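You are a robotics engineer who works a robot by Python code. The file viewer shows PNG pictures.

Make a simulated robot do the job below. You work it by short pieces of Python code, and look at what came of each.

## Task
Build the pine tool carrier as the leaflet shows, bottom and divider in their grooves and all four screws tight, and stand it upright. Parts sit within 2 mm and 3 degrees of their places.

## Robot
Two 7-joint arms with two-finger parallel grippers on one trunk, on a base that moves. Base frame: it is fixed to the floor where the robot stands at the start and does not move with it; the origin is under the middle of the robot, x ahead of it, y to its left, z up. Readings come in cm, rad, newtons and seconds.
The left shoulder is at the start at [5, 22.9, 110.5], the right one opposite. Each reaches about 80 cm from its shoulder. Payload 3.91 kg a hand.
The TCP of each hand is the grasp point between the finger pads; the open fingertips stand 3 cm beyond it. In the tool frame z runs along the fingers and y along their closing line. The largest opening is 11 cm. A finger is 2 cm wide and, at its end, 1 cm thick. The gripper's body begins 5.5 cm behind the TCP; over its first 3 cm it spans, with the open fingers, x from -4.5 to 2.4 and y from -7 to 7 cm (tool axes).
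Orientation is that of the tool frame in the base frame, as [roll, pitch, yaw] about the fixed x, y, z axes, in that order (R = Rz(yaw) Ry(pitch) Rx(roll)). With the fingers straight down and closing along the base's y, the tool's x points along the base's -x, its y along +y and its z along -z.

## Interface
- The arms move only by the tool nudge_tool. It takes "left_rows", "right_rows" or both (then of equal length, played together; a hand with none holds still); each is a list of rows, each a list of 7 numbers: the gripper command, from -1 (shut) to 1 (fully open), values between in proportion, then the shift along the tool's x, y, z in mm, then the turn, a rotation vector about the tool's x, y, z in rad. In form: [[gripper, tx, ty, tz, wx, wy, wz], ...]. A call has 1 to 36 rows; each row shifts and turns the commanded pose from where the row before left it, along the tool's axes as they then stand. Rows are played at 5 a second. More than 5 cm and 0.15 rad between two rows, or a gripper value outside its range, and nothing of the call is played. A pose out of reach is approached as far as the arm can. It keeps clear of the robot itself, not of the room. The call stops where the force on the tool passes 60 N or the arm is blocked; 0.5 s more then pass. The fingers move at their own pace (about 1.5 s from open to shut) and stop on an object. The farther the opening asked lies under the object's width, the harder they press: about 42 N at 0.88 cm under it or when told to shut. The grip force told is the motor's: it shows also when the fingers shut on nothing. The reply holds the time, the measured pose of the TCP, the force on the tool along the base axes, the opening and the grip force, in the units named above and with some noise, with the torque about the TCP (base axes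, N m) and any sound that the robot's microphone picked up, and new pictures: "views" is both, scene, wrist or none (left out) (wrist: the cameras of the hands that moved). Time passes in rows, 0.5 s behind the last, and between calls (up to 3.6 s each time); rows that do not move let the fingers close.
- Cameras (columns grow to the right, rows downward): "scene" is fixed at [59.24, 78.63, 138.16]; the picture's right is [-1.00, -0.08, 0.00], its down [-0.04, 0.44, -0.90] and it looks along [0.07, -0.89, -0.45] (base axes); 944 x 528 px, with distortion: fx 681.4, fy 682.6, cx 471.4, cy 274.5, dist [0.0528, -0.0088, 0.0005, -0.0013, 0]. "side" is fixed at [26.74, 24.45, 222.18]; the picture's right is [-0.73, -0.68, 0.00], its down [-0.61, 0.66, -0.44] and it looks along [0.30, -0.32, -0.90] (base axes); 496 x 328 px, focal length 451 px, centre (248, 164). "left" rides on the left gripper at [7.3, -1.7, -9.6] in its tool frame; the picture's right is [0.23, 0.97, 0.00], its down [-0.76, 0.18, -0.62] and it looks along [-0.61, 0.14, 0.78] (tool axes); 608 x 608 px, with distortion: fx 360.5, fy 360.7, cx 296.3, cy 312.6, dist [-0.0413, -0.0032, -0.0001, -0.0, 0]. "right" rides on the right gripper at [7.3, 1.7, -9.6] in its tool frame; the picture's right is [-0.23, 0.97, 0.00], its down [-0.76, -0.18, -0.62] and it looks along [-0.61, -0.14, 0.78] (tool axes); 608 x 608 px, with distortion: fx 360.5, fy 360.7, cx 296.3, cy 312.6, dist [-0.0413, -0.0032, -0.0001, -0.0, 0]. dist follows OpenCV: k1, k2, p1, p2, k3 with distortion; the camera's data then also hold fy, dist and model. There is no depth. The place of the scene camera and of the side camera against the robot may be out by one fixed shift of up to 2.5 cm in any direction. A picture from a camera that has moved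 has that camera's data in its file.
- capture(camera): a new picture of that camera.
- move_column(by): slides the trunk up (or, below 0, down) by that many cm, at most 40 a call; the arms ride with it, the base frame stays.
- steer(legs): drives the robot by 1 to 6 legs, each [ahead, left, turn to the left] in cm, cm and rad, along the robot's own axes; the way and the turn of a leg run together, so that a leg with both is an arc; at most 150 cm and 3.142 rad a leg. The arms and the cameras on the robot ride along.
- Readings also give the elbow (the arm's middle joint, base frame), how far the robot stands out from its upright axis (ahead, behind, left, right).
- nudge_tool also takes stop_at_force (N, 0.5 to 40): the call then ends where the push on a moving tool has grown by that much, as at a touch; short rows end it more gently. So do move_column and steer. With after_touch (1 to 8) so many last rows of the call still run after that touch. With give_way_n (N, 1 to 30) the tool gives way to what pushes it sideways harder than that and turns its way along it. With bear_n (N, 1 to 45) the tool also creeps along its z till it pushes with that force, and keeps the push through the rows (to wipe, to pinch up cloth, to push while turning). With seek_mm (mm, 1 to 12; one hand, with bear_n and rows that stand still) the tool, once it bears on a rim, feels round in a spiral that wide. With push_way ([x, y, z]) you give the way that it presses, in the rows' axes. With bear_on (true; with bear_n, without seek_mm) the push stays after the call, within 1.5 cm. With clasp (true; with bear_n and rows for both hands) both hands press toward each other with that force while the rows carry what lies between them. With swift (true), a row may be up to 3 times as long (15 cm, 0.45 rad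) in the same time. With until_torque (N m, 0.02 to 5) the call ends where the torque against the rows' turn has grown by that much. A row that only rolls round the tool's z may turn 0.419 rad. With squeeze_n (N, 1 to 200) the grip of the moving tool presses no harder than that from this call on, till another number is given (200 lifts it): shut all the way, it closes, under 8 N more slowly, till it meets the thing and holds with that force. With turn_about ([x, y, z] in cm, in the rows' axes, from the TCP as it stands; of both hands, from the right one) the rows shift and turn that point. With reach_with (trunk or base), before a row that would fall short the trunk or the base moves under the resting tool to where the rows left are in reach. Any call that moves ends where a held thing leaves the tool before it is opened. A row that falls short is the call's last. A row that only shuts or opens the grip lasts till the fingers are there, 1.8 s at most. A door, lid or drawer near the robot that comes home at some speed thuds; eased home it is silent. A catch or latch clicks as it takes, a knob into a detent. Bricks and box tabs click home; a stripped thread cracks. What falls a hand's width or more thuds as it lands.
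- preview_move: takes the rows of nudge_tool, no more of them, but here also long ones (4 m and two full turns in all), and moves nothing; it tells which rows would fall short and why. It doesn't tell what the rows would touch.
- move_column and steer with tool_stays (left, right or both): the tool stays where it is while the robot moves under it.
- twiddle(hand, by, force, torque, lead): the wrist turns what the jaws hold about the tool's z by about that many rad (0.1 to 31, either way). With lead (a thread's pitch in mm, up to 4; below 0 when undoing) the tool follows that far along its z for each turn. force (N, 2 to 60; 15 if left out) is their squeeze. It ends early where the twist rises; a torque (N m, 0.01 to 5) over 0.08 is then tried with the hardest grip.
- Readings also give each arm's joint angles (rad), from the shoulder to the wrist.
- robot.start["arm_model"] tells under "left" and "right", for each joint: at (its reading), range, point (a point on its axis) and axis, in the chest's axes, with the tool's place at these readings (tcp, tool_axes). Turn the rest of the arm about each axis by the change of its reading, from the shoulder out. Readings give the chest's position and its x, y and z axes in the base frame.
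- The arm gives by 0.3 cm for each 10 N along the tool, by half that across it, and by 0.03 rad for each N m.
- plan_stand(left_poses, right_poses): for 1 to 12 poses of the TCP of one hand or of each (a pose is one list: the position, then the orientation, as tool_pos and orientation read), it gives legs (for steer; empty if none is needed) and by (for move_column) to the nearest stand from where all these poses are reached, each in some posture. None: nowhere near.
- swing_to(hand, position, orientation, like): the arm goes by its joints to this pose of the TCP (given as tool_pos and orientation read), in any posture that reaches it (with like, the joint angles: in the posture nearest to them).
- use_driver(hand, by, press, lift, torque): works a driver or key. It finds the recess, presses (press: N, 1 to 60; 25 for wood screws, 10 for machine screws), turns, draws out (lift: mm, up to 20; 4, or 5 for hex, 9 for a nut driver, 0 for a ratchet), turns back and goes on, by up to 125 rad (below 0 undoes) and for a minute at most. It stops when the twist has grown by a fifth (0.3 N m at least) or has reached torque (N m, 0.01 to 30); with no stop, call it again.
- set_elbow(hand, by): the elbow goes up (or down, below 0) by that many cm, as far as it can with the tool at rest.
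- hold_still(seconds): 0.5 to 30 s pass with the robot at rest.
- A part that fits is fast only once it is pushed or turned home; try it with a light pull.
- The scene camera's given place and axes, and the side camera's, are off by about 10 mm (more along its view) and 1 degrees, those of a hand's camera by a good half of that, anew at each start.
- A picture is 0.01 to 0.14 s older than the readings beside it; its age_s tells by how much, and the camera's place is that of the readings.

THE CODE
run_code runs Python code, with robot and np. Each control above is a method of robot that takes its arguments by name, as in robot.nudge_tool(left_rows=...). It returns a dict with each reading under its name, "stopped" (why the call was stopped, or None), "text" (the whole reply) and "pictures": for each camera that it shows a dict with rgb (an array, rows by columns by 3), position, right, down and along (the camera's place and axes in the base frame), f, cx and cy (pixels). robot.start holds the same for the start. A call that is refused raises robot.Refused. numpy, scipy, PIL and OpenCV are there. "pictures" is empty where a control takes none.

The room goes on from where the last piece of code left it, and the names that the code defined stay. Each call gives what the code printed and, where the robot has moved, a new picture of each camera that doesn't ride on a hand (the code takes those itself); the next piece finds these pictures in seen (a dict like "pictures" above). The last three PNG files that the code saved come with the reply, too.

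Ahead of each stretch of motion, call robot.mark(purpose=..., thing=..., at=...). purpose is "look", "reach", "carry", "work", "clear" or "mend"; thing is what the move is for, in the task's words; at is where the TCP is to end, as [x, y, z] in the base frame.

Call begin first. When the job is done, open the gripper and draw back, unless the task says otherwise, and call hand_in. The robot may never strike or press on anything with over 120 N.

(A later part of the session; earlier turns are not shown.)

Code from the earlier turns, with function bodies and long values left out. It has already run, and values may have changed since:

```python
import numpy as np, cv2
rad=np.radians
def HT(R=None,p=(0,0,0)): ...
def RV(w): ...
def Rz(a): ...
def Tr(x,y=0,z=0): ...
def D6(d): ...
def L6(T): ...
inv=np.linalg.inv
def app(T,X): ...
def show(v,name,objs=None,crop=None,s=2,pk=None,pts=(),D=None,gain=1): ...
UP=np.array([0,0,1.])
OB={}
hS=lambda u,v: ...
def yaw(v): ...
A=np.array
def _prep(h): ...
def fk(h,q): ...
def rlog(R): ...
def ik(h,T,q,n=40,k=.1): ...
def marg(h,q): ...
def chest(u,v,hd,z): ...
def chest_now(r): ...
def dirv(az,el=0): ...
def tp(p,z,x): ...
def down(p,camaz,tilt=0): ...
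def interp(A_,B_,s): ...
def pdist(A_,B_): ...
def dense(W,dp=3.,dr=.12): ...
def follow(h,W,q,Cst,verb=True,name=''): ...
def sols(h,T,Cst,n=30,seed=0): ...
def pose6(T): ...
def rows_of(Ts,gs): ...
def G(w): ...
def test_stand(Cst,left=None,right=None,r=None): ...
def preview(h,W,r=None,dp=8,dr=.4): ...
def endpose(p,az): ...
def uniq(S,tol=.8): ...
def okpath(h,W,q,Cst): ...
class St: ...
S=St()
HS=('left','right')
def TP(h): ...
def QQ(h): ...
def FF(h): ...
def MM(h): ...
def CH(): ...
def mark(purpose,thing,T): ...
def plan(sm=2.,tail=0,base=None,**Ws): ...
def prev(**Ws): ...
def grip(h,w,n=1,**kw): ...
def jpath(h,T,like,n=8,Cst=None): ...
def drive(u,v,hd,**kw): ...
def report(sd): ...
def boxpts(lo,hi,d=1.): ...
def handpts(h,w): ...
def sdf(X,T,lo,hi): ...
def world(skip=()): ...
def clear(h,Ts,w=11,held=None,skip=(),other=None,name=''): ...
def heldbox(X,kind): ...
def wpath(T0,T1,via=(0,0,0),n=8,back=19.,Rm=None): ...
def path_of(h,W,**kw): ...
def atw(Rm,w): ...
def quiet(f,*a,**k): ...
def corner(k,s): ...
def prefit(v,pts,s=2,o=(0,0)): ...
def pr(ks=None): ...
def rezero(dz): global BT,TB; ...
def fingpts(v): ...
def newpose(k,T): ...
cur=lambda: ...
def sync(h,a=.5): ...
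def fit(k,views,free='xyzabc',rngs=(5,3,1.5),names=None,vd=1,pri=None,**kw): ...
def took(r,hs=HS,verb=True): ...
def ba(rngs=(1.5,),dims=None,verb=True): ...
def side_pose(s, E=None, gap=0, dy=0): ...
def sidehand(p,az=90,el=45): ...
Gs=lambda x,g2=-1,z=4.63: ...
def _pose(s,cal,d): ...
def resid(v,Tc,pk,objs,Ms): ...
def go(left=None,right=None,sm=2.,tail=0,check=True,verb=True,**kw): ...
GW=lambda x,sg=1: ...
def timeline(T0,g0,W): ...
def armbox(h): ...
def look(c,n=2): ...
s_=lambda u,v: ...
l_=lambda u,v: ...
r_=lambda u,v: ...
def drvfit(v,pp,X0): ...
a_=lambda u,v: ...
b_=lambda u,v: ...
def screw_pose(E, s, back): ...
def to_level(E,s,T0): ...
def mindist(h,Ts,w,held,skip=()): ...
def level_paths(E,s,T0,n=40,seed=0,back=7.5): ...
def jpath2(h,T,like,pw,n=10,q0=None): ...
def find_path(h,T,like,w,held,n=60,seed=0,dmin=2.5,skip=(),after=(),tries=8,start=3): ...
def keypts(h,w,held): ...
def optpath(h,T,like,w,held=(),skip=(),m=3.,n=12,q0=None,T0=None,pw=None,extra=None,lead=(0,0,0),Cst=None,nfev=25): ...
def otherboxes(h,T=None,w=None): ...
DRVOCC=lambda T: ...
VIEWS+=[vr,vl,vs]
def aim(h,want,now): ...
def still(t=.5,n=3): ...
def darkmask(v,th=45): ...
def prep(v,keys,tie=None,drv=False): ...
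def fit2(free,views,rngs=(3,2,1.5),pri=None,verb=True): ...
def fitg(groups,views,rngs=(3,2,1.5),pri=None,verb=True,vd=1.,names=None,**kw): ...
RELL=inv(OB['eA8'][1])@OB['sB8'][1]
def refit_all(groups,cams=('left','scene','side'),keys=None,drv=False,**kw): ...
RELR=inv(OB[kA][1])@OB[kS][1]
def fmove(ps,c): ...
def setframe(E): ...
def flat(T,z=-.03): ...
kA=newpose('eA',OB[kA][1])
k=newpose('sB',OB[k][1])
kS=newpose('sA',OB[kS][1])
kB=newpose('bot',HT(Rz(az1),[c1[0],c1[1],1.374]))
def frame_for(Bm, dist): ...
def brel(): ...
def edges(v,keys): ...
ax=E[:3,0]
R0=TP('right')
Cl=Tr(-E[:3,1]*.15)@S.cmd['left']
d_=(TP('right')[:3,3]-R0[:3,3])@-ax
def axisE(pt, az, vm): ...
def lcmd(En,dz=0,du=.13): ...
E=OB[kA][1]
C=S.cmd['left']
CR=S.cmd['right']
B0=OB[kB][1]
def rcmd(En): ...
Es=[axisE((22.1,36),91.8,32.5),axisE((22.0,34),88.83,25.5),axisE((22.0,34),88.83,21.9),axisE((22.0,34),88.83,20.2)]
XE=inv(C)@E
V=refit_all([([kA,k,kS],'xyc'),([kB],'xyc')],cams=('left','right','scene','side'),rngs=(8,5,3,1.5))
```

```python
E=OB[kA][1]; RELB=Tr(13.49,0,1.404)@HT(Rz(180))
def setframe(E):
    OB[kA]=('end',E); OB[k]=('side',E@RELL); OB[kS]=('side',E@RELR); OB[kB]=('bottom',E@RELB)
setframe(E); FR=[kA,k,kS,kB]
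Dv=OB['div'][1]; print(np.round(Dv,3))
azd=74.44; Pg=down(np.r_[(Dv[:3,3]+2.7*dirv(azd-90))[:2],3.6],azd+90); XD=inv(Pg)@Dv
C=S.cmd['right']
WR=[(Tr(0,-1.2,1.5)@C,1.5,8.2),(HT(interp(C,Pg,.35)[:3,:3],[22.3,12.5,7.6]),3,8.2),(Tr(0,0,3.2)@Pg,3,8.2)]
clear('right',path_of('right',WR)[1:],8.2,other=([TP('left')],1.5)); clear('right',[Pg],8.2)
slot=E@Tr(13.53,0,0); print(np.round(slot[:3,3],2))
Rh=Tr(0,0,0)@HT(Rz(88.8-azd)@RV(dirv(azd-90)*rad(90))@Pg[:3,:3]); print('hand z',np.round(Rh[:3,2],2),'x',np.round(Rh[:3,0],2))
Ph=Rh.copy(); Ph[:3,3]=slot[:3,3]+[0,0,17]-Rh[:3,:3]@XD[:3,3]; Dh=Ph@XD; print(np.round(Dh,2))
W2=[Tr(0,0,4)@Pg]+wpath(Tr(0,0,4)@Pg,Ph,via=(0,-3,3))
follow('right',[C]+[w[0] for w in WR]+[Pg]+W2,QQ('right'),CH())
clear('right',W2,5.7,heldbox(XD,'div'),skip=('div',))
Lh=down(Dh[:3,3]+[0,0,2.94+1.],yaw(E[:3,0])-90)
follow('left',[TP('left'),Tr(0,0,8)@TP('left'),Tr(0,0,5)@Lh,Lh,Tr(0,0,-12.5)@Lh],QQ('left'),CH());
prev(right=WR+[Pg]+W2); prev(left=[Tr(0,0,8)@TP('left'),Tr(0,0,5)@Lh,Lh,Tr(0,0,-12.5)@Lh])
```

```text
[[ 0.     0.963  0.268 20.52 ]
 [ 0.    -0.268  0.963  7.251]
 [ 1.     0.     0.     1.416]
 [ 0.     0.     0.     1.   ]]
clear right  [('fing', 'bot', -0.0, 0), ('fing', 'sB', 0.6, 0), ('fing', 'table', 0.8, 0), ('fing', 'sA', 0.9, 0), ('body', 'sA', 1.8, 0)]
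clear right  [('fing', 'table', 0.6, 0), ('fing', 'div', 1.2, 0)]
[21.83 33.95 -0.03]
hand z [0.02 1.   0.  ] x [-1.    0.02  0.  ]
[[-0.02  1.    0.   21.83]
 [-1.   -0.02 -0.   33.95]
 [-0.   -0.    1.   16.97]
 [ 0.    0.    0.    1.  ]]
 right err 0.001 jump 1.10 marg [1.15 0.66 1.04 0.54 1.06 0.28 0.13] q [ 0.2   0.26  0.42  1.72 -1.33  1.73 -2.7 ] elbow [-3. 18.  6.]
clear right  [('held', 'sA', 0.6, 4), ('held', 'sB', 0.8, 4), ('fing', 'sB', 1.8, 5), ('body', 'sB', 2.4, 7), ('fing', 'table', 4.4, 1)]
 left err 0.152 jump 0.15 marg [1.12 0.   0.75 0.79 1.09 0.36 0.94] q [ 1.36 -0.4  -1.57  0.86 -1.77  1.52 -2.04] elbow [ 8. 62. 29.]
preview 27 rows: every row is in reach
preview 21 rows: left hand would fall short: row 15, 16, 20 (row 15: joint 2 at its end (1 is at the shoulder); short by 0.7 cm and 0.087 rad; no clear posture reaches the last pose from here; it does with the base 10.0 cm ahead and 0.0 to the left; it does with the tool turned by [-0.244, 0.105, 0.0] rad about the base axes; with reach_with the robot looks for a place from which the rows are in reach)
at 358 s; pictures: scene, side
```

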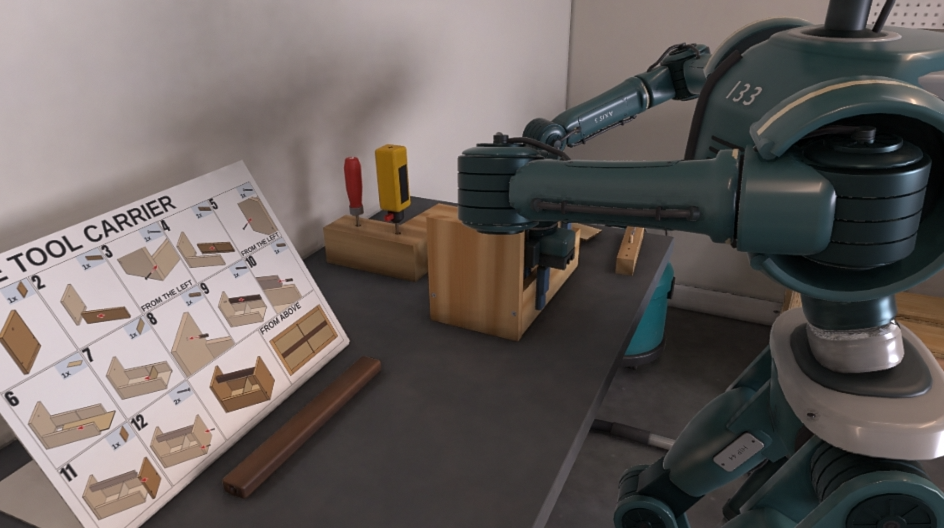

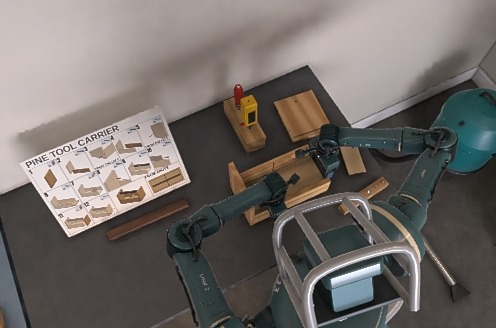

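```python
E=OB[kA][1]; azf=yaw(E[:3,0]); ax=E[:3,0]; Hn=OB['han'][1]
def lvl(p,az,x=UP,el=0): return tp(p,dirv(az,el),x)
LP=dict(ho=Lh,ins=Tr(0,0,-12.5)@Lh,hanpick=down([30.9,75.5,3.15],-91.5),hanset=down([7,35,3.2],-91),endA=down(app(E,[-.75,3.4,16]),azf-90))
RP=dict(div=Pg,pres=Ph,d1=down([6.35,13.26,6.3],95),d1i=lvl(app(E,[4,0,14.95]),azf+180),d2=down([7.25,4.3,6.3],95),d2i=lvl(app(E,[31.5,0,14.95]),azf+180),
  hp=down([7,33,3.15],-91),hi=lvl(app(E,[14,-2.2,14.95]),azf+90,ax),
  dr0=tp([46.5,22,3.3],dirv(0,-55),dirv(0,35)),dr1=tp([41,1,3.3],dirv(-5,-55),dirv(-5,35)),
  pin=tp([33,-2.5,.75],dirv(75),dirv(165)),pl=tp(app(E,[27.8,-3,15.5]),dirv(azf+90,-75),dirv(azf+90,-165)))
SEED={'left':[[1.5,.4,-1.85,1.5,-1.6,1.3,j] for j in(-1.5,0,1.5)],'right':[[1.2,1.3,-1.54,1.9,-1.8,1.3,j] for j in(-2,0,2)]+[[.6,1.1,-1.6,1.9,-2,-.7,j] for j in(-2,0,2)]+[[.8,.9,-1.4,1.4,-.5,1.2,j] for j in(-2,0,2)]}
def best(h,T,C):
    b=(-1,None)
    for s in SEED[h]:
        q,er=ik(h,inv(C)@T,s,35)
        if er<3e-3:
            m=marg(h,q); m[3]=min(q[3]-.45,2.51-q[3]); sc=m.min()
            if app(C,fk(h,q)[1][3])[2]>12 and sc>b[0]: b=(sc,q)
    return b
for st in[(-23,28,4,117.5),(-23,30,8,117.5),(-22,26,8,117.5),(-23,28,4,110),(-22,30,0,110)]:
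    C=chest(*st); print(st,{n:round(best('left',T,C)[0],2) for n,T in LP.items()},{n:round(best('right',T,C)[0],2) for n,T in RP.items()})
```

```text
(-23, 28, 4, 117.5) {'ho': np.float64(0.48), 'ins': np.float64(0.67), 'hanpick': np.float64(0.37), 'hanset': np.float64(0.4), 'endA': np.float64(0.54)} {'div': np.float64(0.7), 'pres': np.float64(0.54), 'd1': np.float64(0.11), 'd1i': np.float64(0.77), 'd2': np.float64(0.1), 'd2i': np.float64(0.81), 'hp': np.float64(0.4), 'hi': -1, 'dr0': np.float64(0.43), 'dr1': np.float64(0.75), 'pin': -1, 'pl': np.float64(0.39)}
(-23, 30, 8, 117.5) {'ho': np.float64(0.47), 'ins': np.float64(0.55), 'hanpick': np.float64(0.32), 'hanset': np.float64(0.5), 'endA': np.float64(0.54)} {'div': np.float64(0.66), 'pres': np.float64(0.56), 'd1': np.float64(0.04), 'd1i': np.float64(0.88), 'd2': np.float64(0.06), 'd2i': np.float64(0.78), 'hp': np.float64(0.4), 'hi': np.float64(0.0), 'dr0': np.float64(0.6), 'dr1': np.float64(0.77), 'pin': -1, 'pl': np.float64(0.3)}
(-22, 26, 8, 117.5) {'ho': np.float64(0.48), 'ins': np.float64(0.67), 'hanpick': np.float64(0.23), 'hanset': np.float64(0.39), 'endA': np.float64(0.54)} {'div': np.float64(0.62), 'pres': np.float64(0.62), 'd1': np.float64(0.05), 'd1i': np.float64(0.82), 'd2': np.float64(0.02), 'd2i': np.float64(0.7), 'hp': np.float64(0.43), 'hi': -1, 'dr0': np.float64(0.58), 'dr1': np.float64(0.83), 'pin': np.float64(0.13), 'pl': np.float64(0.33)}
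(-23, 28, 4, 110) {'ho': np.float64(0.37), 'ins': np.float64(0.55), 'hanpick': np.float64(0.48), 'hanset': np.float64(0.32), 'endA': np.float64(0.41)} {'div': np.float64(0.55), 'pres': np.float64(0.46), 'd1': np.float64(0.05), 'd1i': np.float64(0.82), 'd2': np.float64(0.04), 'd2i': np.float64(0.68), 'hp': np.float64(0.4), 'hi': np.float64(0.01), 'dr0': np.float64(0.57), 'dr1': np.float64(0.75), 'pin': np.float64(0.3), 'pl': np.float64(0.41)}
(-22, 30, 0, 110) {'ho': np.float64(0.38), 'ins': np.float64(0.56), 'hanpick': np.float64(0.62), 'hanset': np.float64(0.28), 'endA': np.float64(0.41)} {'div': np.float64(0.55), 'pres': np.float64(0.45), 'd1': np.float64(0.05), 'd1i': np.float64(0.8), 'd2': np.float64(0.06), 'd2i': np.float64(0.72), 'hp': np.float64(0.37), 'hi': np.float64(0.01), 'dr0': np.float64(0.56), 'dr1': np.float64(0.78), 'pin': np.float64(0.16), 'pl': np.float64(0.41)}
at 358 s; pictures: none, as the robot has not moved
```

```python
vs_=look('scene',4); T=TP('left')
P=[app(T,[x,yv,z]) for x in(-2.4,2.4) for yv in(6,7) for z in(-5.5,)]
show(vs_,'s.png',crop=(505,205,605,320),s=10,gain=1.8,pts=P)
v=VIEWS[12]
vd=VIEWS[32]; show(vd,'r.png',s=2)
```

```text
at 358 s; pictures: s.png, r.png
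```

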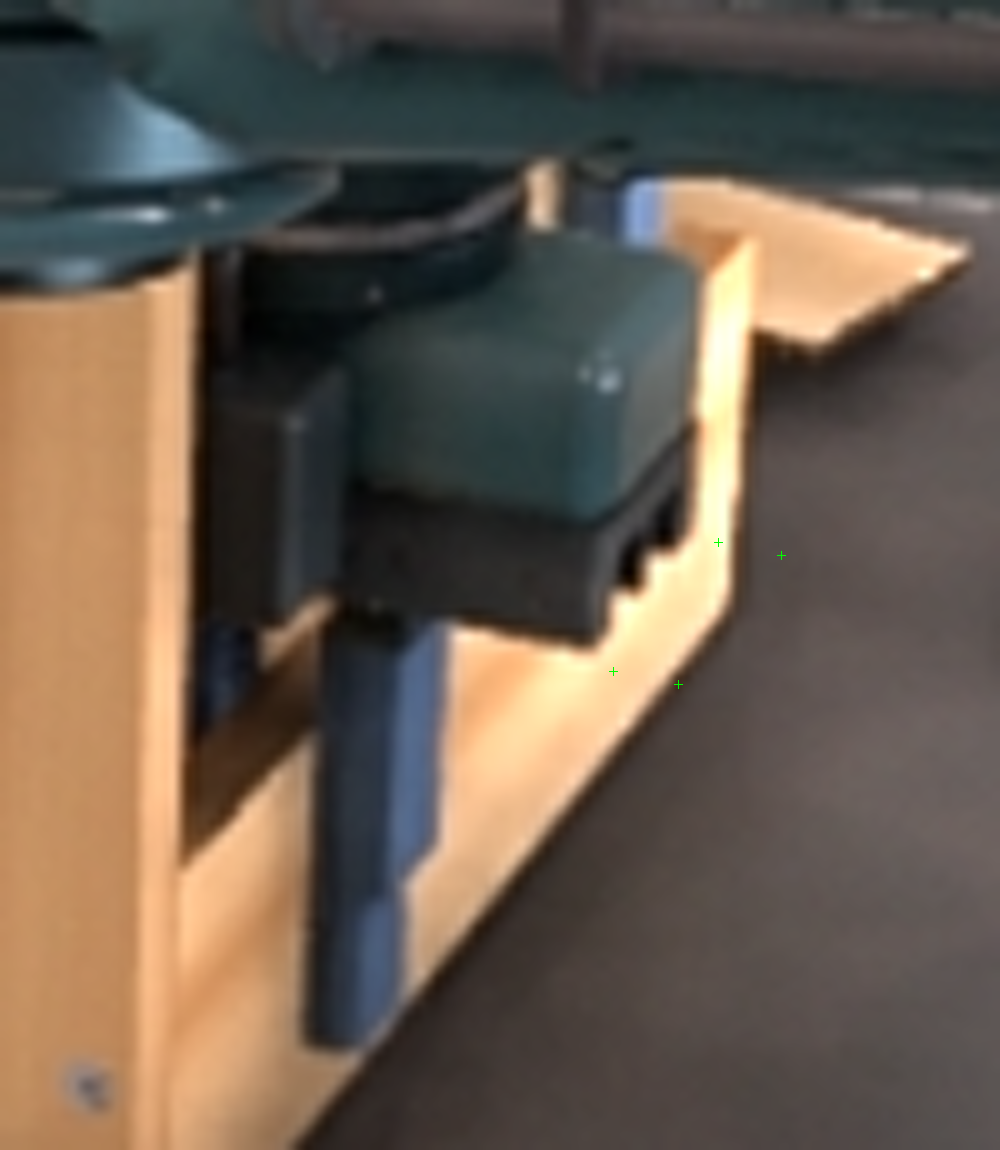

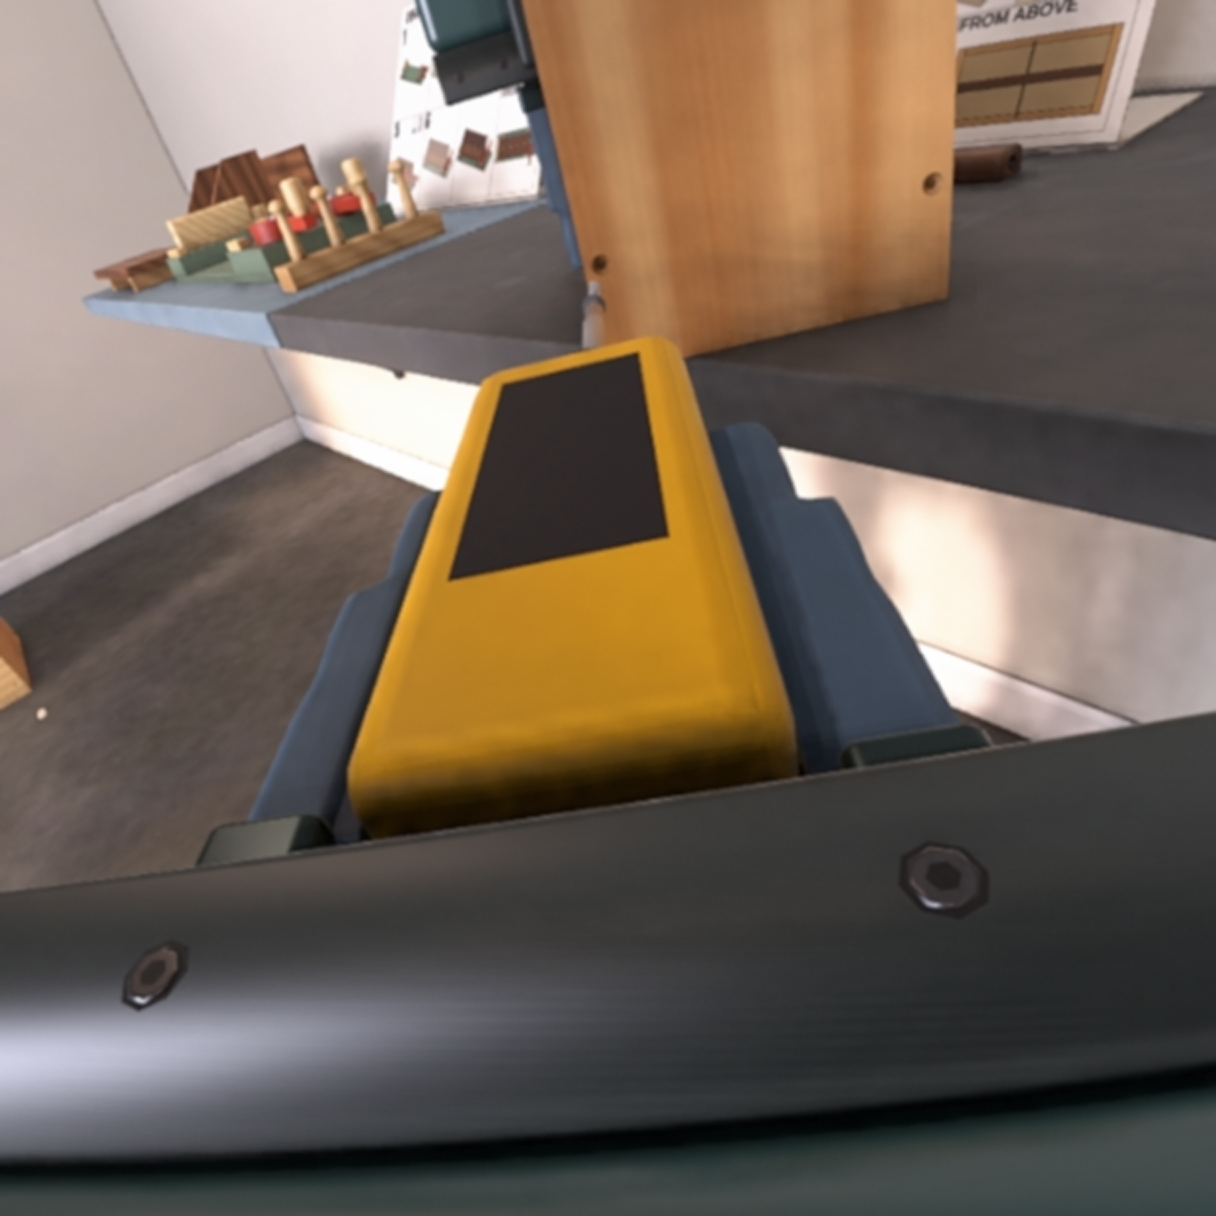

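```python
C=S.cmd['right']; CL=S.cmd['left']
WR=[(Tr(0,-1.2,1.5)@C,1.2,8.2),(HT(interp(C,Pg,.35)[:3,:3],[22.3,12.5,7.8]),3,8.2),(Tr(0,0,3.6)@Pg,3,8.2)]
Lw=HT(interp(CL,Lh,.45)[:3,:3],[16.5,38.5,17])
WL=[(Tr(0,0,.1)@CL,-2.5,3.6),(Tr(0,0,7.5)@CL,2.5,3.6),(Lw,3,3.2)]
clear('left',path_of('left',WL)[3:],3.4,other=(path_of('right',WR)[3:],8.2))
mark('reach','divider',Pg)
go(left=WL,right=WR)
drive(-24.5,28,4,tool_stays='both')
still(.5,2)
for h in HS: S.cmd[h]=TP(h)
V=refit_all([(FR,'xyc'),(['div'],'xyc')],cams=('left','right','scene','side'))
show(V[1],'r.png',cur()); show(V[0],'l.png',cur())
```

```text
clear left  [('fing', 'bot', 0.1, 0), ('fing', 'sA', 0.7, 3), ('fing', 'table', 1.7, 0), ('body', 'eA', 1.8, 0), ('body', 'sA', 2.7, 0)]
preview 14 rows: every row is in reach
L [16.07 38.66 17.42] err [-0.43  0.16  0.42] [-0.    -0.005 -0.009] F [-0.3 -0.   0.2] M [-0.    0.01 -0.01] w 3.18 0.1 q [ 1.66 -0.21 -1.61  1.4  -1.48  1.52 -0.9 ]
R [23.14  6.35  7.16] err [ 0.02 -0.17 -0.04] [-0.003  0.001  0.009] F [-0.2 -0.7  0. ] M [-0.02 -0.01 -0.01] w 8.18 0.2 q [ 1.18  1.55 -1.45  1.78 -1.64  1.31 -2.43]
L [16.07 38.7  17.4 ]  F [ 0.6  0.4 -0.2] M [ 0.01 -0.04 -0.01] w 3.18 0.0 q [ 1.68  0.53 -1.65  1.89 -1.49  1.51 -1.02]
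R [23.09  6.41  7.13]  F [-0.6 -0.4  0.6] M [ 0.    0.02 -0.02] w 8.18 0.0 q [ 1.3   0.9  -1.49  1.76 -1.77  1.48 -1.94]
chest [-24.32  28.08  34.74] 3.95
{'left': array([-0.2, -0.1,  0.3]), 'right': array([-0.2,  0.3, -0.1])}
fit [('left', 281, 0.21), ('right', 175, 0.05), ('scene', 183, 0.14), ('side', 90, 0.16)]
eA10 [22.119 47.474 -0.03 ] -91.37 up [0. 0. 1.]
   sd xyc [0.016 0.028 0.001]
div [20.445  7.33   1.416] 74.46 up [1. 0. 0.]
   sd xyc [0.059 0.047 0.001]
at 366 s; pictures: scene, side, r.png, l.png
```

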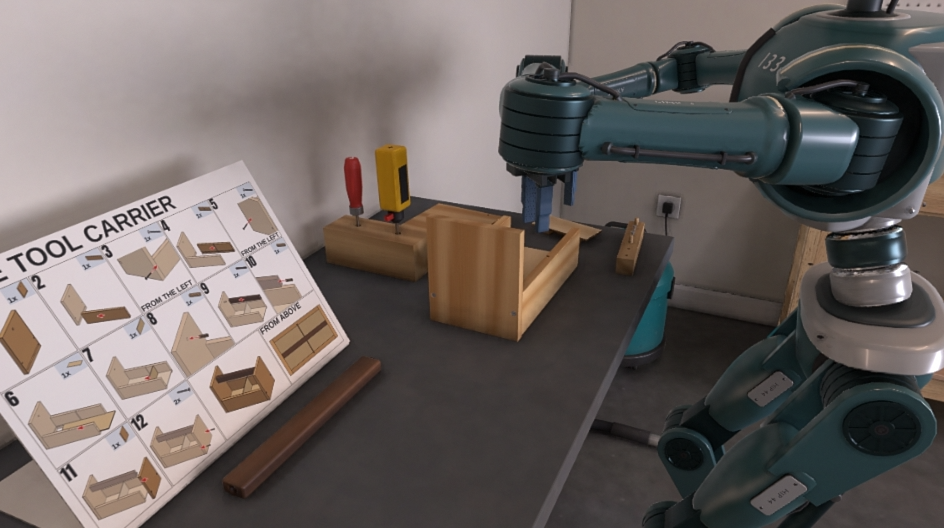

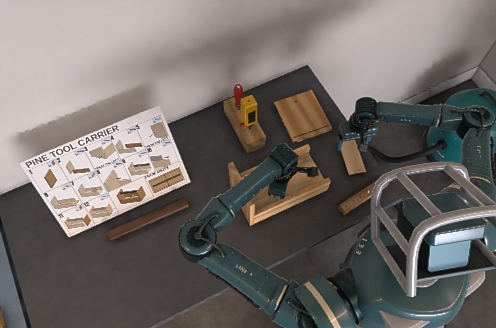

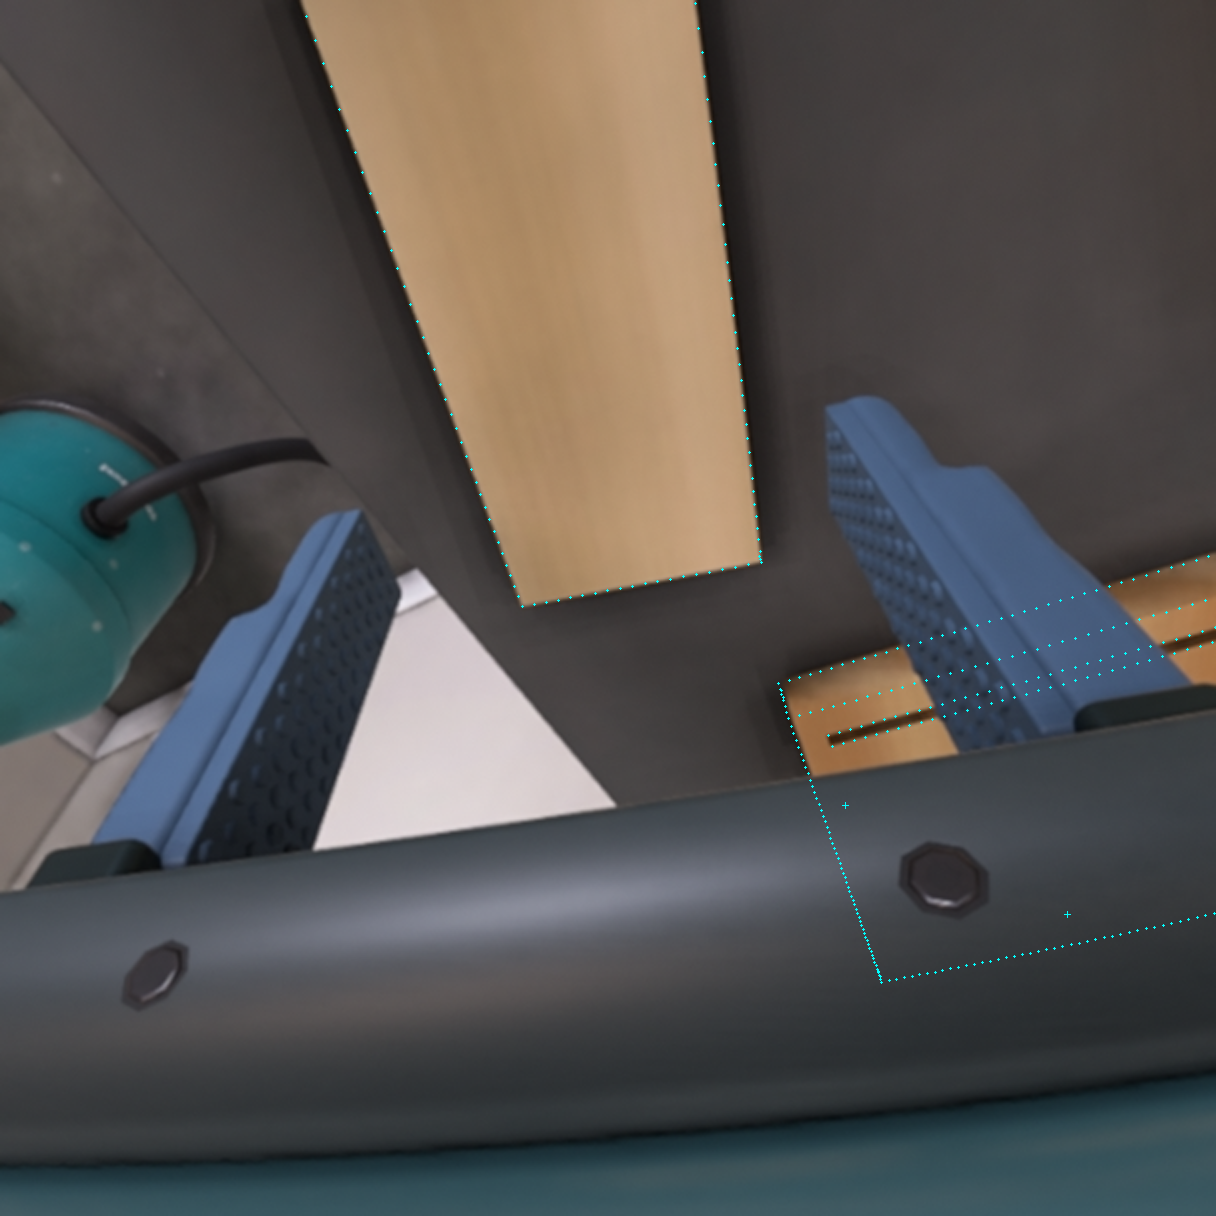

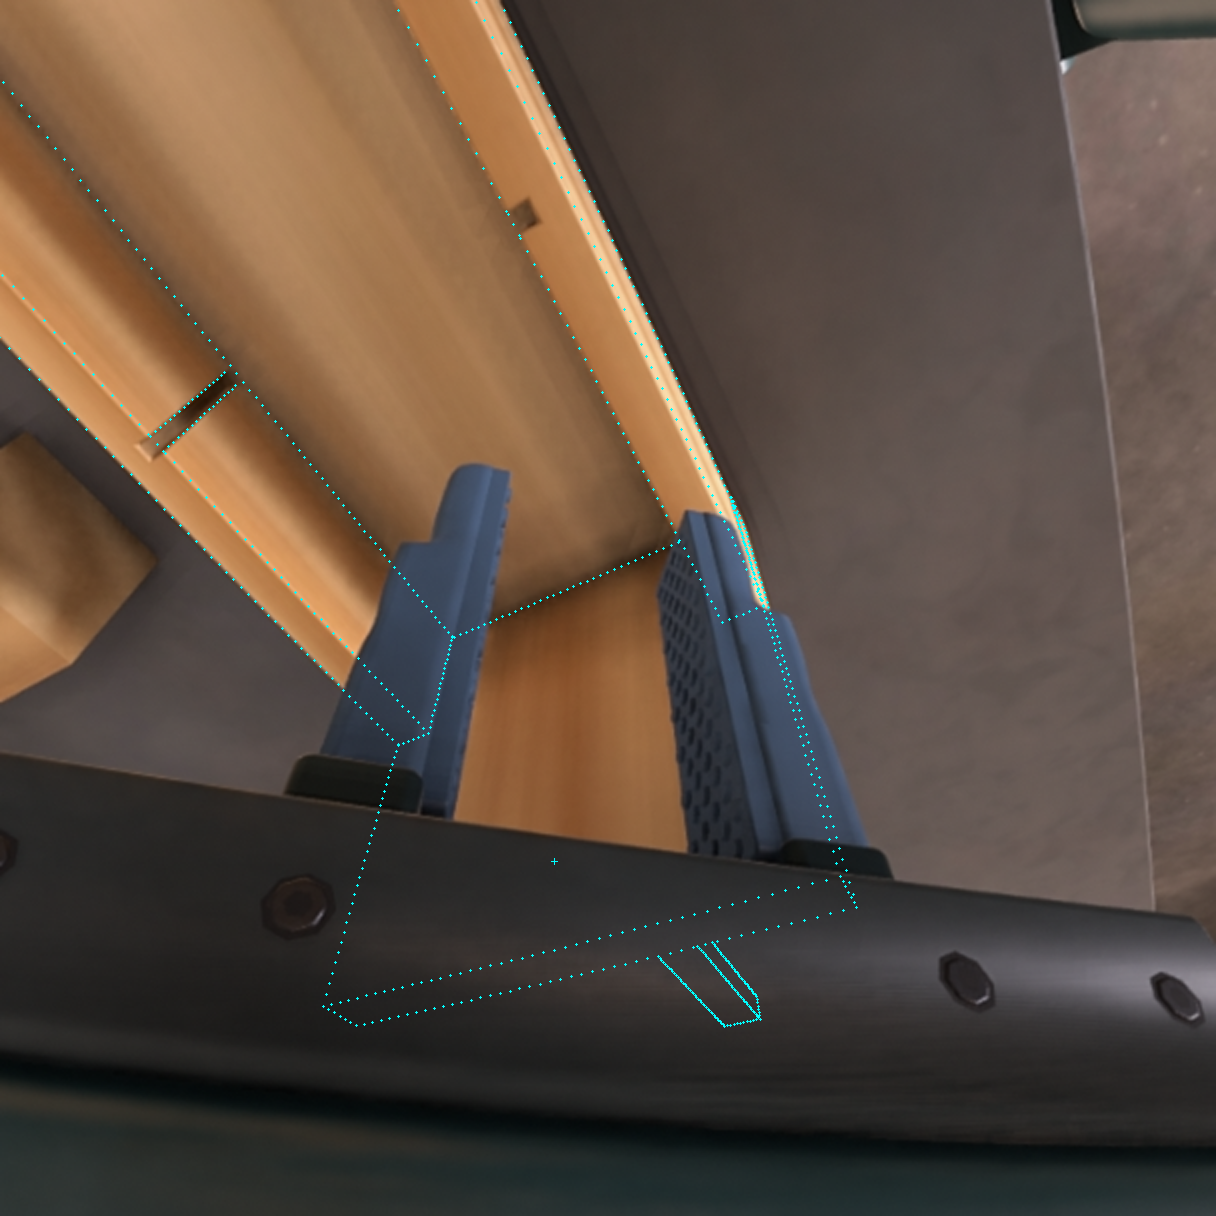

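```python
Dv=OB['div'][1]; E=OB[kA][1]; azd=74.45; Pg=down(np.r_[(Dv[:3,3]+2.7*dirv(azd-90))[:2],3.6],azd+90); XD=inv(Pg)@Dv
slot=E@Tr(13.53,0,0); azf=yaw(E[:3,0])
def present(az,h=17,dv=0):
    R=HT(Rz(az-azd)@RV(dirv(azd-90)*rad(90))@Pg[:3,:3]); R[:3,3]=slot[:3,3]+[0,dv,h]-R[:3,:3]@XD[:3,3]; return R
Ph=present(azf+180)
for q in uniq(sols('right',Ph,CH(),40)): print(np.round(q,2),np.round(app(CH(),fk('right',q)[1][3])),round(marg('right',q).min(),2))
W2=[Tr(0,0,4)@Pg]+wpath(Tr(0,0,4)@Pg,Ph,via=(0,-3,5))
Q=follow('right',[TP('right'),Pg]+W2,QQ('right'),CH()); print(np.round(Q[::3],2))
```

```text
[ 0.67  0.51 -0.82  1.57  2.23 -0.79  0.21] [ 1. -7. 14.] 0.63
[ 1.51  0.61 -2.06  1.57  0.7   0.7   2.25] [10. -9. 32.] 0.5
[ 1.53  0.6  -2.1   1.57 -2.4  -0.72 -0.92] [10. -9. 33.] 0.46
[ 0.41  0.03 -0.16  1.57 -1.58  1.33 -2.73] [-4.  6.  7.] 0.28
 right err 0.001 jump 0.24 marg [1.58 0.52 1.   0.73 1.07 0.54 0.27] q [ 0.43  0.12 -0.26  1.57 -1.48  1.23 -2.73] elbow [-3.  3.  8.]
[[ 1.32  0.91 -1.51  1.77 -1.76  1.47 -1.94]
 [ 1.32  0.9  -1.57  1.76 -1.76  1.41 -1.93]
 [ 1.35  0.93 -1.51  1.78 -1.63  1.31 -1.99]
 [ 1.28  0.92 -1.41  1.77 -1.48  1.12 -2.09]
 [ 1.17  0.89 -1.3   1.76 -1.33  0.94 -2.23]
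 [ 1.    0.8  -1.13  1.72 -1.18  0.8  -2.43]
 [ 0.67  0.55 -0.73  1.65 -1.22  0.89 -2.62]]
at 366 s; pictures: none, as the robot has not moved
```

```python
def present(c,az,tilt):
    R=HT(Rz(az-azd)@RV(dirv(azd-90)*rad(tilt))@Pg[:3,:3]); R[:3,3]=A(c)-R[:3,:3]@XD[:3,3]; return R
Ph=present([21.7,26,14.5],azf+180,45); Dh=Ph@XD; print(np.round(Dh,2))
GD=tp((0,0,2.94+.8),(0,0,-1),(0,-1,0))   # left grip in the divider's frame
Lh=Dh@GD; print(np.round(Lh,2)); Lh0=Lh@Tr(0,0,-4.6)
WR=[(Tr(0,0,4)@Pg,2),(HT(interp(Pg,Ph,.4)[:3,:3],[23.5,12,14]),3),(Ph,3)]
WL=[(HT(interp(TP('left'),Lh0,.5)[:3,:3],[19,37,21]),3),(Lh0,3)]
follow('right',[TP('right'),Pg]+[w[0] for w in WR],QQ('right'),CH()); follow('left',[TP('left')]+[w[0] for w in WL]+[Lh],QQ('left'),CH())
mark('reach','divider',Pg)
go(right=[(Pg,1.5,7.4)]); grip('right',0)
pl=plan(left=WL,right=WR)
clear('right',pl['right'][0][2:],5.8,heldbox(XD,'div'),skip=('div',),other=(pl['left'][0][2:],3.2)); clear('left',pl['left'][0]+[Lh],3.2,other=(pl['right'][0],5.8))
```

```text
[[-0.02  1.    0.02 21.7 ]
 [-0.71 -0.02  0.71 26.  ]
 [ 0.71  0.    0.71 14.5 ]
 [ 0.    0.    0.    1.  ]]
[[-1.    0.02 -0.02 21.76]
 [ 0.02  0.71 -0.71 28.64]
 [-0.   -0.71 -0.71 17.14]
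 [ 0.    0.    0.    1.  ]]
 right err 0.000 jump 0.07 marg [1.56 1.17 1.   0.7  1.07 0.54 0.75] q [ 1.24  0.77 -1.3   1.74 -1.34  0.99 -2.25] elbow [  6. -13.  28.]
 left err 0.000 jump 0.15 marg [1.26 0.92 0.9  0.6  1.38 0.51 0.73] q [ 1.32  0.52 -1.37  1.66 -1.32  1.01 -2.24] elbow [ 5. 67. 28.]
preview 5 rows: every row is in reach
R [23.12  6.58  3.55] err [ 0.08 -0.02 -0.05] [-0.004  0.004  0.004] F [ 0.  -0.3 -0.1] M [0.01 0.01 0.  ] w 7.35 0.0 q [ 1.24  0.88 -1.52  1.72 -1.81  1.41 -1.95]
STOP: None {'left_mean force': [0.21, -0.34, -0.21], 'right_mean force': [-0.18, -0.01, 0.21]}
R [23.12  6.61  3.52] err [ 0.08  0.01 -0.08] [-0.003  0.004 -0.002] F [ 1.2 -0.9  0.4] M [-0.02 -0.01 -0.01] w 5.74 41.6 q [ 1.24  0.88 -1.51  1.72 -1.81  1.41 -1.95]
clear right  [('fing', 'other1', 1.1, 9), ('fing', 'other3', 1.8, 9), ('fing', 'table', 2.6, 0), ('held', 'other1', 2.8, 9), ('held', 'other3', 2.8, 9)]
clear left  [('fing', 'other3', 0.7, 12), ('fing', 'other4', 0.7, 12), ('body', 'other0', 2.3, 12), ('fing', 'other1', 3.7, 12), ('fing', 'other2', 3.7, 12)]
at 369 s; pictures: scene, side
```

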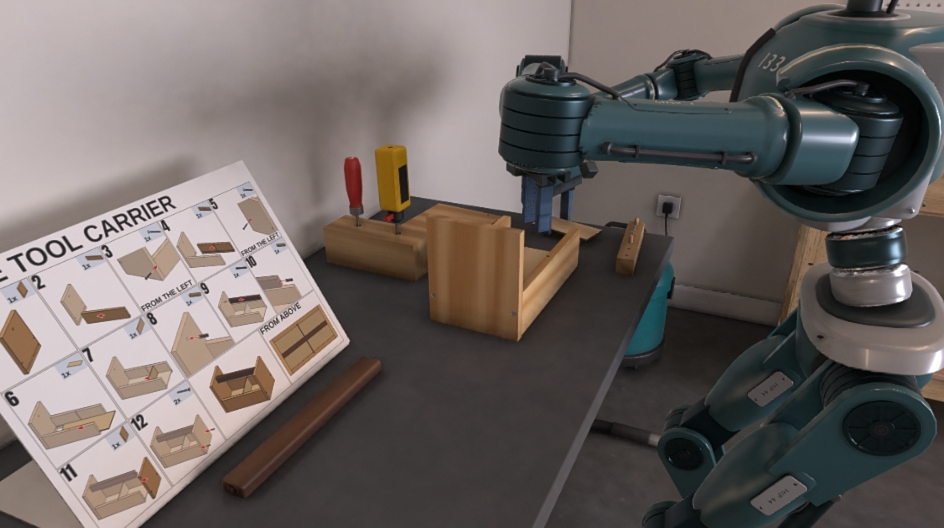

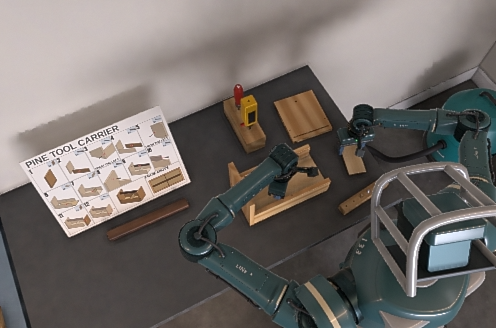

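```python
XD=inv(TP('right'))@Dv; XD[1,3]=0
Lh0=Lh@Tr(0,0,-5.4); WL=[(HT(interp(TP('left'),Lh0,.5)[:3,:3],[19,37,21.5]),3),(Lh0,3),(Lh0,-2)]
mark('carry','divider',Ph)
go(left=WL,right=WR,tail=1); still(.5,2)
kD=newpose('div',TP('right')@XD)
V=refit_all([([kD],'xyzabc')],cams=('left','right','scene','side'),keys=FR+[kD],pri=(.3,.3,.3,.03,.03,.03))
print('in right hand',np.round(L6(inv(XD)@inv(V[1].tool@D6(V[1].d))@OB[kD][1]),3),np.round(V[0].d,3),np.round(V[1].d,3))
show(V[0],'l.png',cur()); show(V[1],'r.png',cur())
```

```text
preview 13 rows: every row is in reach
L [21.91 32.57 20.92] err [ 0.06  0.1  -0.04] [0.002 0.001 0.   ] F [-1.   0.2  0.4] M [-0.03 -0.04 -0.02] w 3.18 0.0 q [ 1.37  0.61 -1.31  1.69 -1.24  1.11 -2.27]
R [24.37 24.18 15.91] err [ 0.   -0.22 -0.13] [-0.002  0.001 -0.004] F [-0.3 -0.2  0.2] M [ 0.01  0.03 -0.02] w 5.74 41.8 q [ 1.18  0.76 -1.21  1.73 -1.38  1.04 -2.23]
{'left': array([-0.1,  0.2,  0.1]), 'right': array([ 0.1, -0.3, -0.3])}
fit [('left', 488, 0.18), ('right', 289, 0.12), ('scene', 127, 0.15), ('side', 80, 0.17)]
div1 [21.874 25.831 14.348] -91.75 up [0.707 0.003 0.707]
   sd xyzabc [0.015 0.012 0.018 0.002 0.002 0.001]
in right hand [-0.156  0.156 -0.015  0.002 -0.003  0.001] [ 0.03  -0.103  0.105  0.001  0.    -0.   ] [-0.068  0.014 -0.05  -0.001  0.     0.   ]
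at 373 s; pictures: scene, side, l.png, r.png
```

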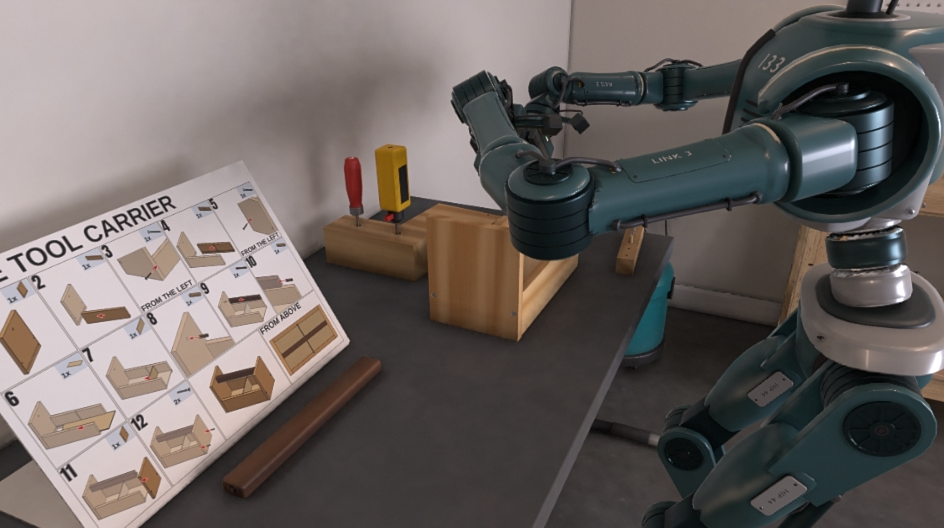

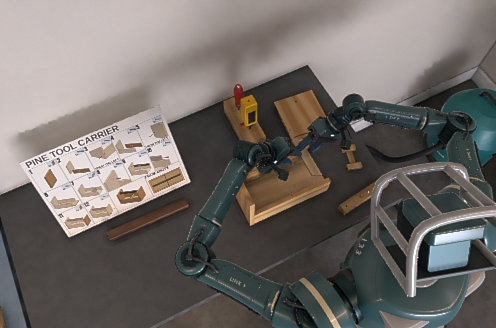

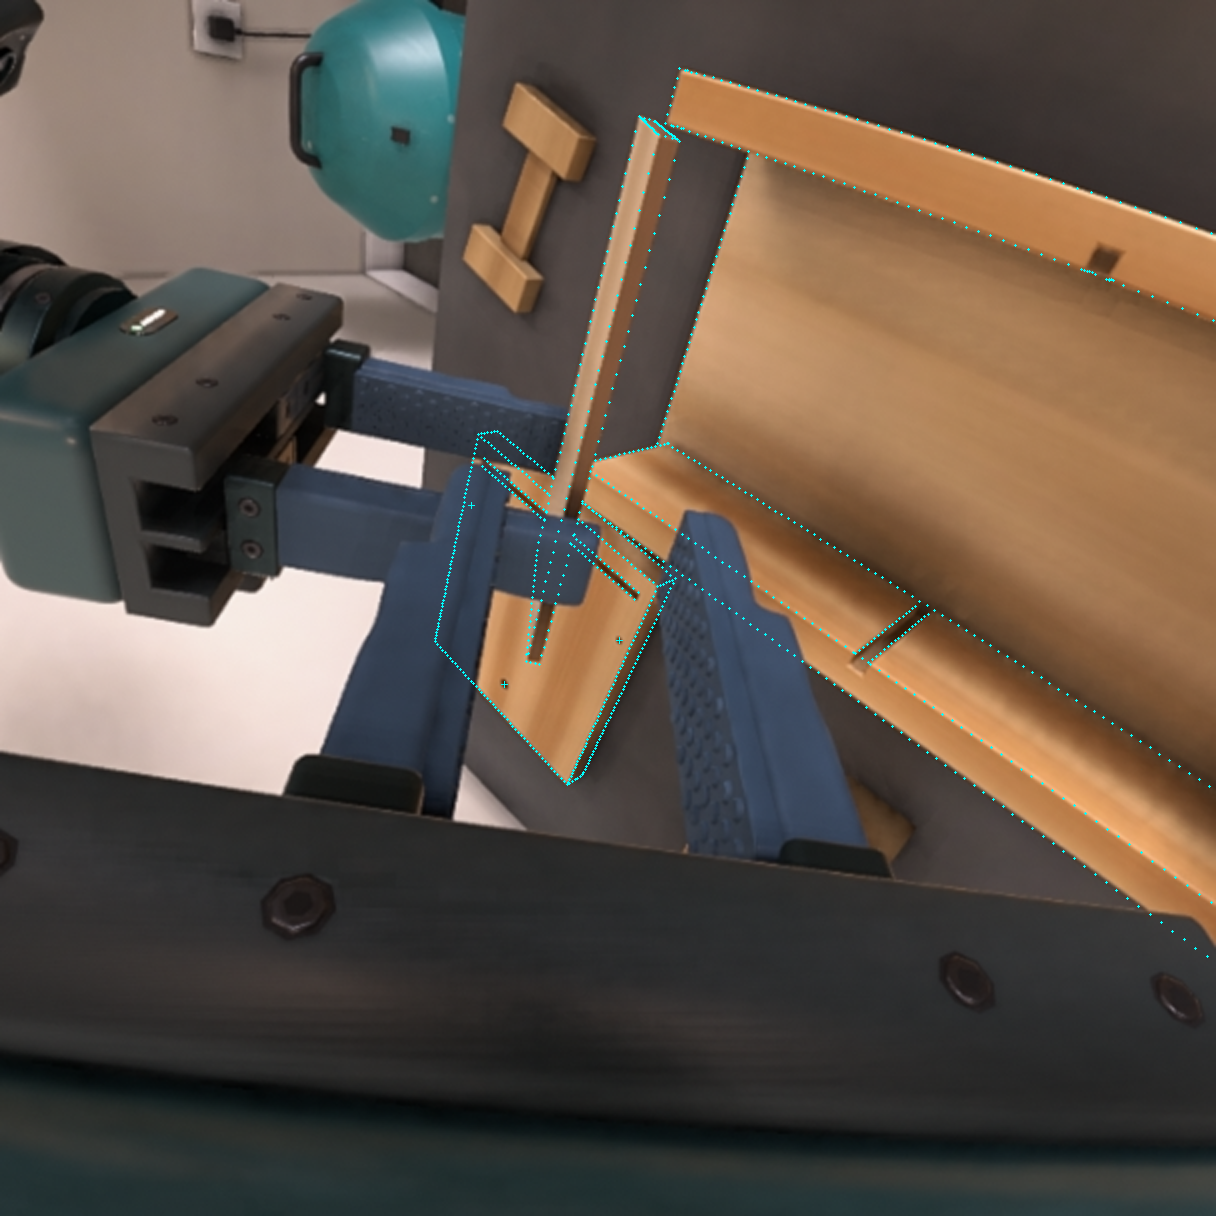

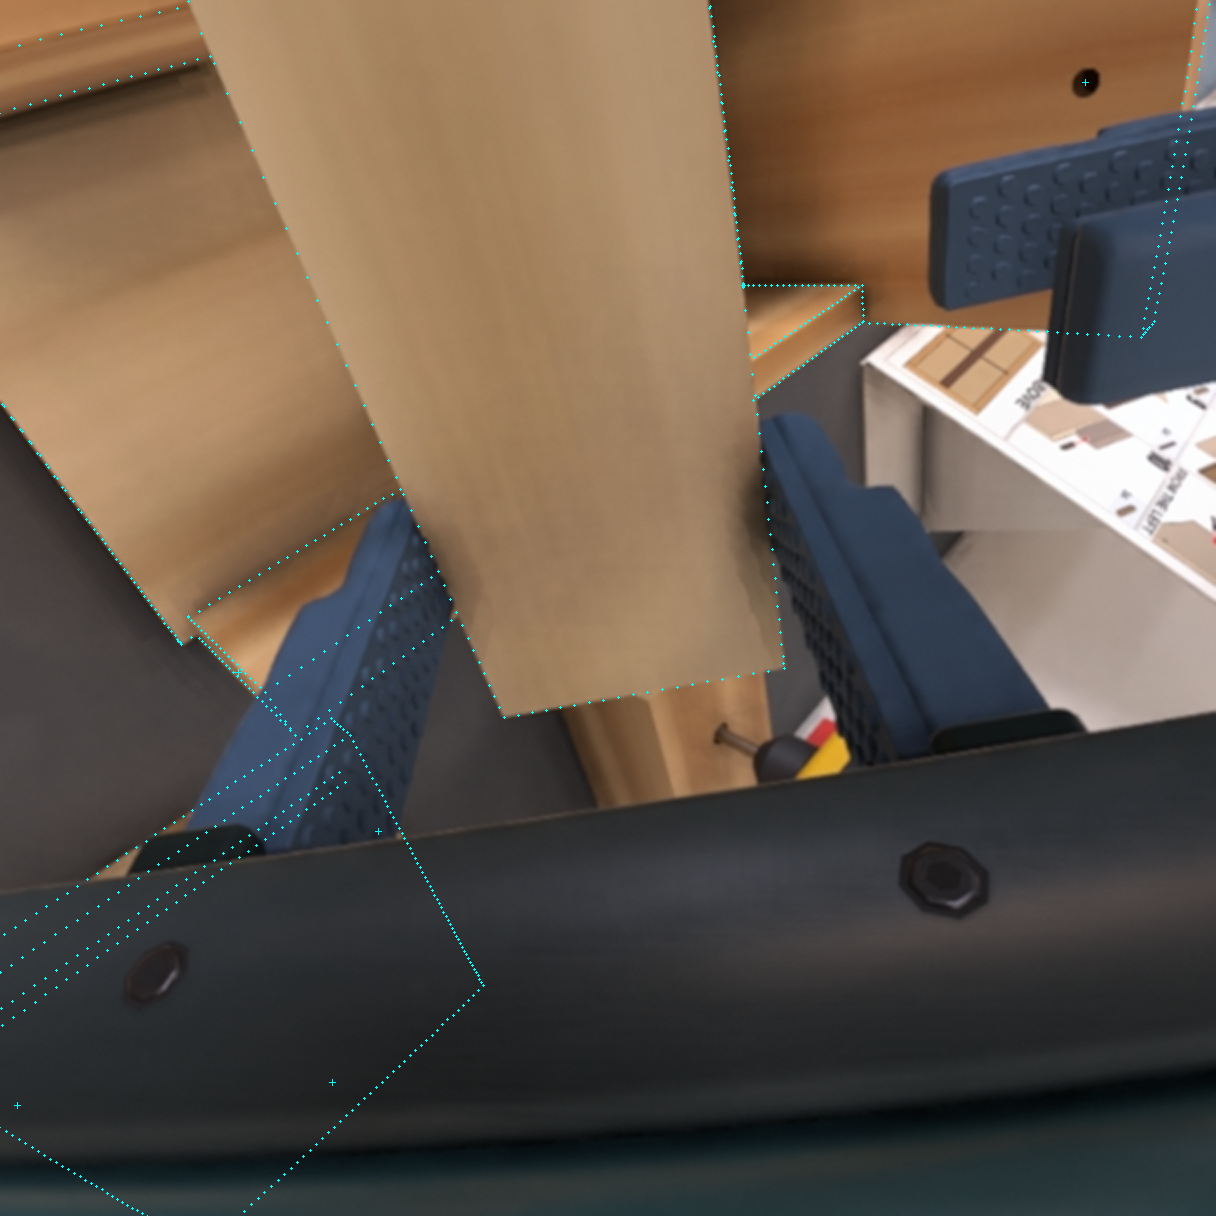

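```python
GD=tp((0,-.3,2.94+.8),(0,0,-1),(0,-1,0)); Tv=V[0].tool@D6(V[0].d)
Cl=aim('left',OB[kD][1]@GD,Tv); mark('reach','divider (top edge)',Cl)
go(left=[(Cl,1.3,2.4)],tail=1); grip('left',0)
still(.5,1); XDL=inv(TP('left'))@TP('right')@inv(V[1].tool@D6(V[1].d))@OB[kD][1]; print(np.round(XDL,3))
vl=look('left',2); show(vl,'l.png')
```

```text
preview 7 rows: every row is in reach
L [21.63 28.68 16.96] err [ 0.04  0.18 -0.07] [0.004 0.003 0.006] F [-0.3 -0.   0.6] M [-0.02 -0.01  0.01] w 2.35 0.0 q [ 1.33  0.52 -1.38  1.66 -1.32  1.   -2.24]
STOP: None {'left_mean force': [-0.01, -0.42, -0.12], 'right_mean force': [0.16, 0.48, 0.01]}
L [21.62 28.65 16.96] err [ 0.02  0.15 -0.07] [0.004 0.003 0.006] F [-0.7 -0.9  0.7] M [ 0.03 -0.02 -0.04] w 0.3 41.9 q [ 1.33  0.52 -1.38  1.66 -1.32  1.   -2.24]
{'left': array([-0.4, -0.8,  0.5]), 'right': array([ 0.3,  0.8, -0.7])}
[[ 0.001 -1.    -0.002 -0.232]
 [-1.    -0.001  0.004 -0.066]
 [-0.004  0.002 -1.     3.857]
 [ 0.     0.     0.     1.   ]]
at 376 s; pictures: scene, side, l.png
```

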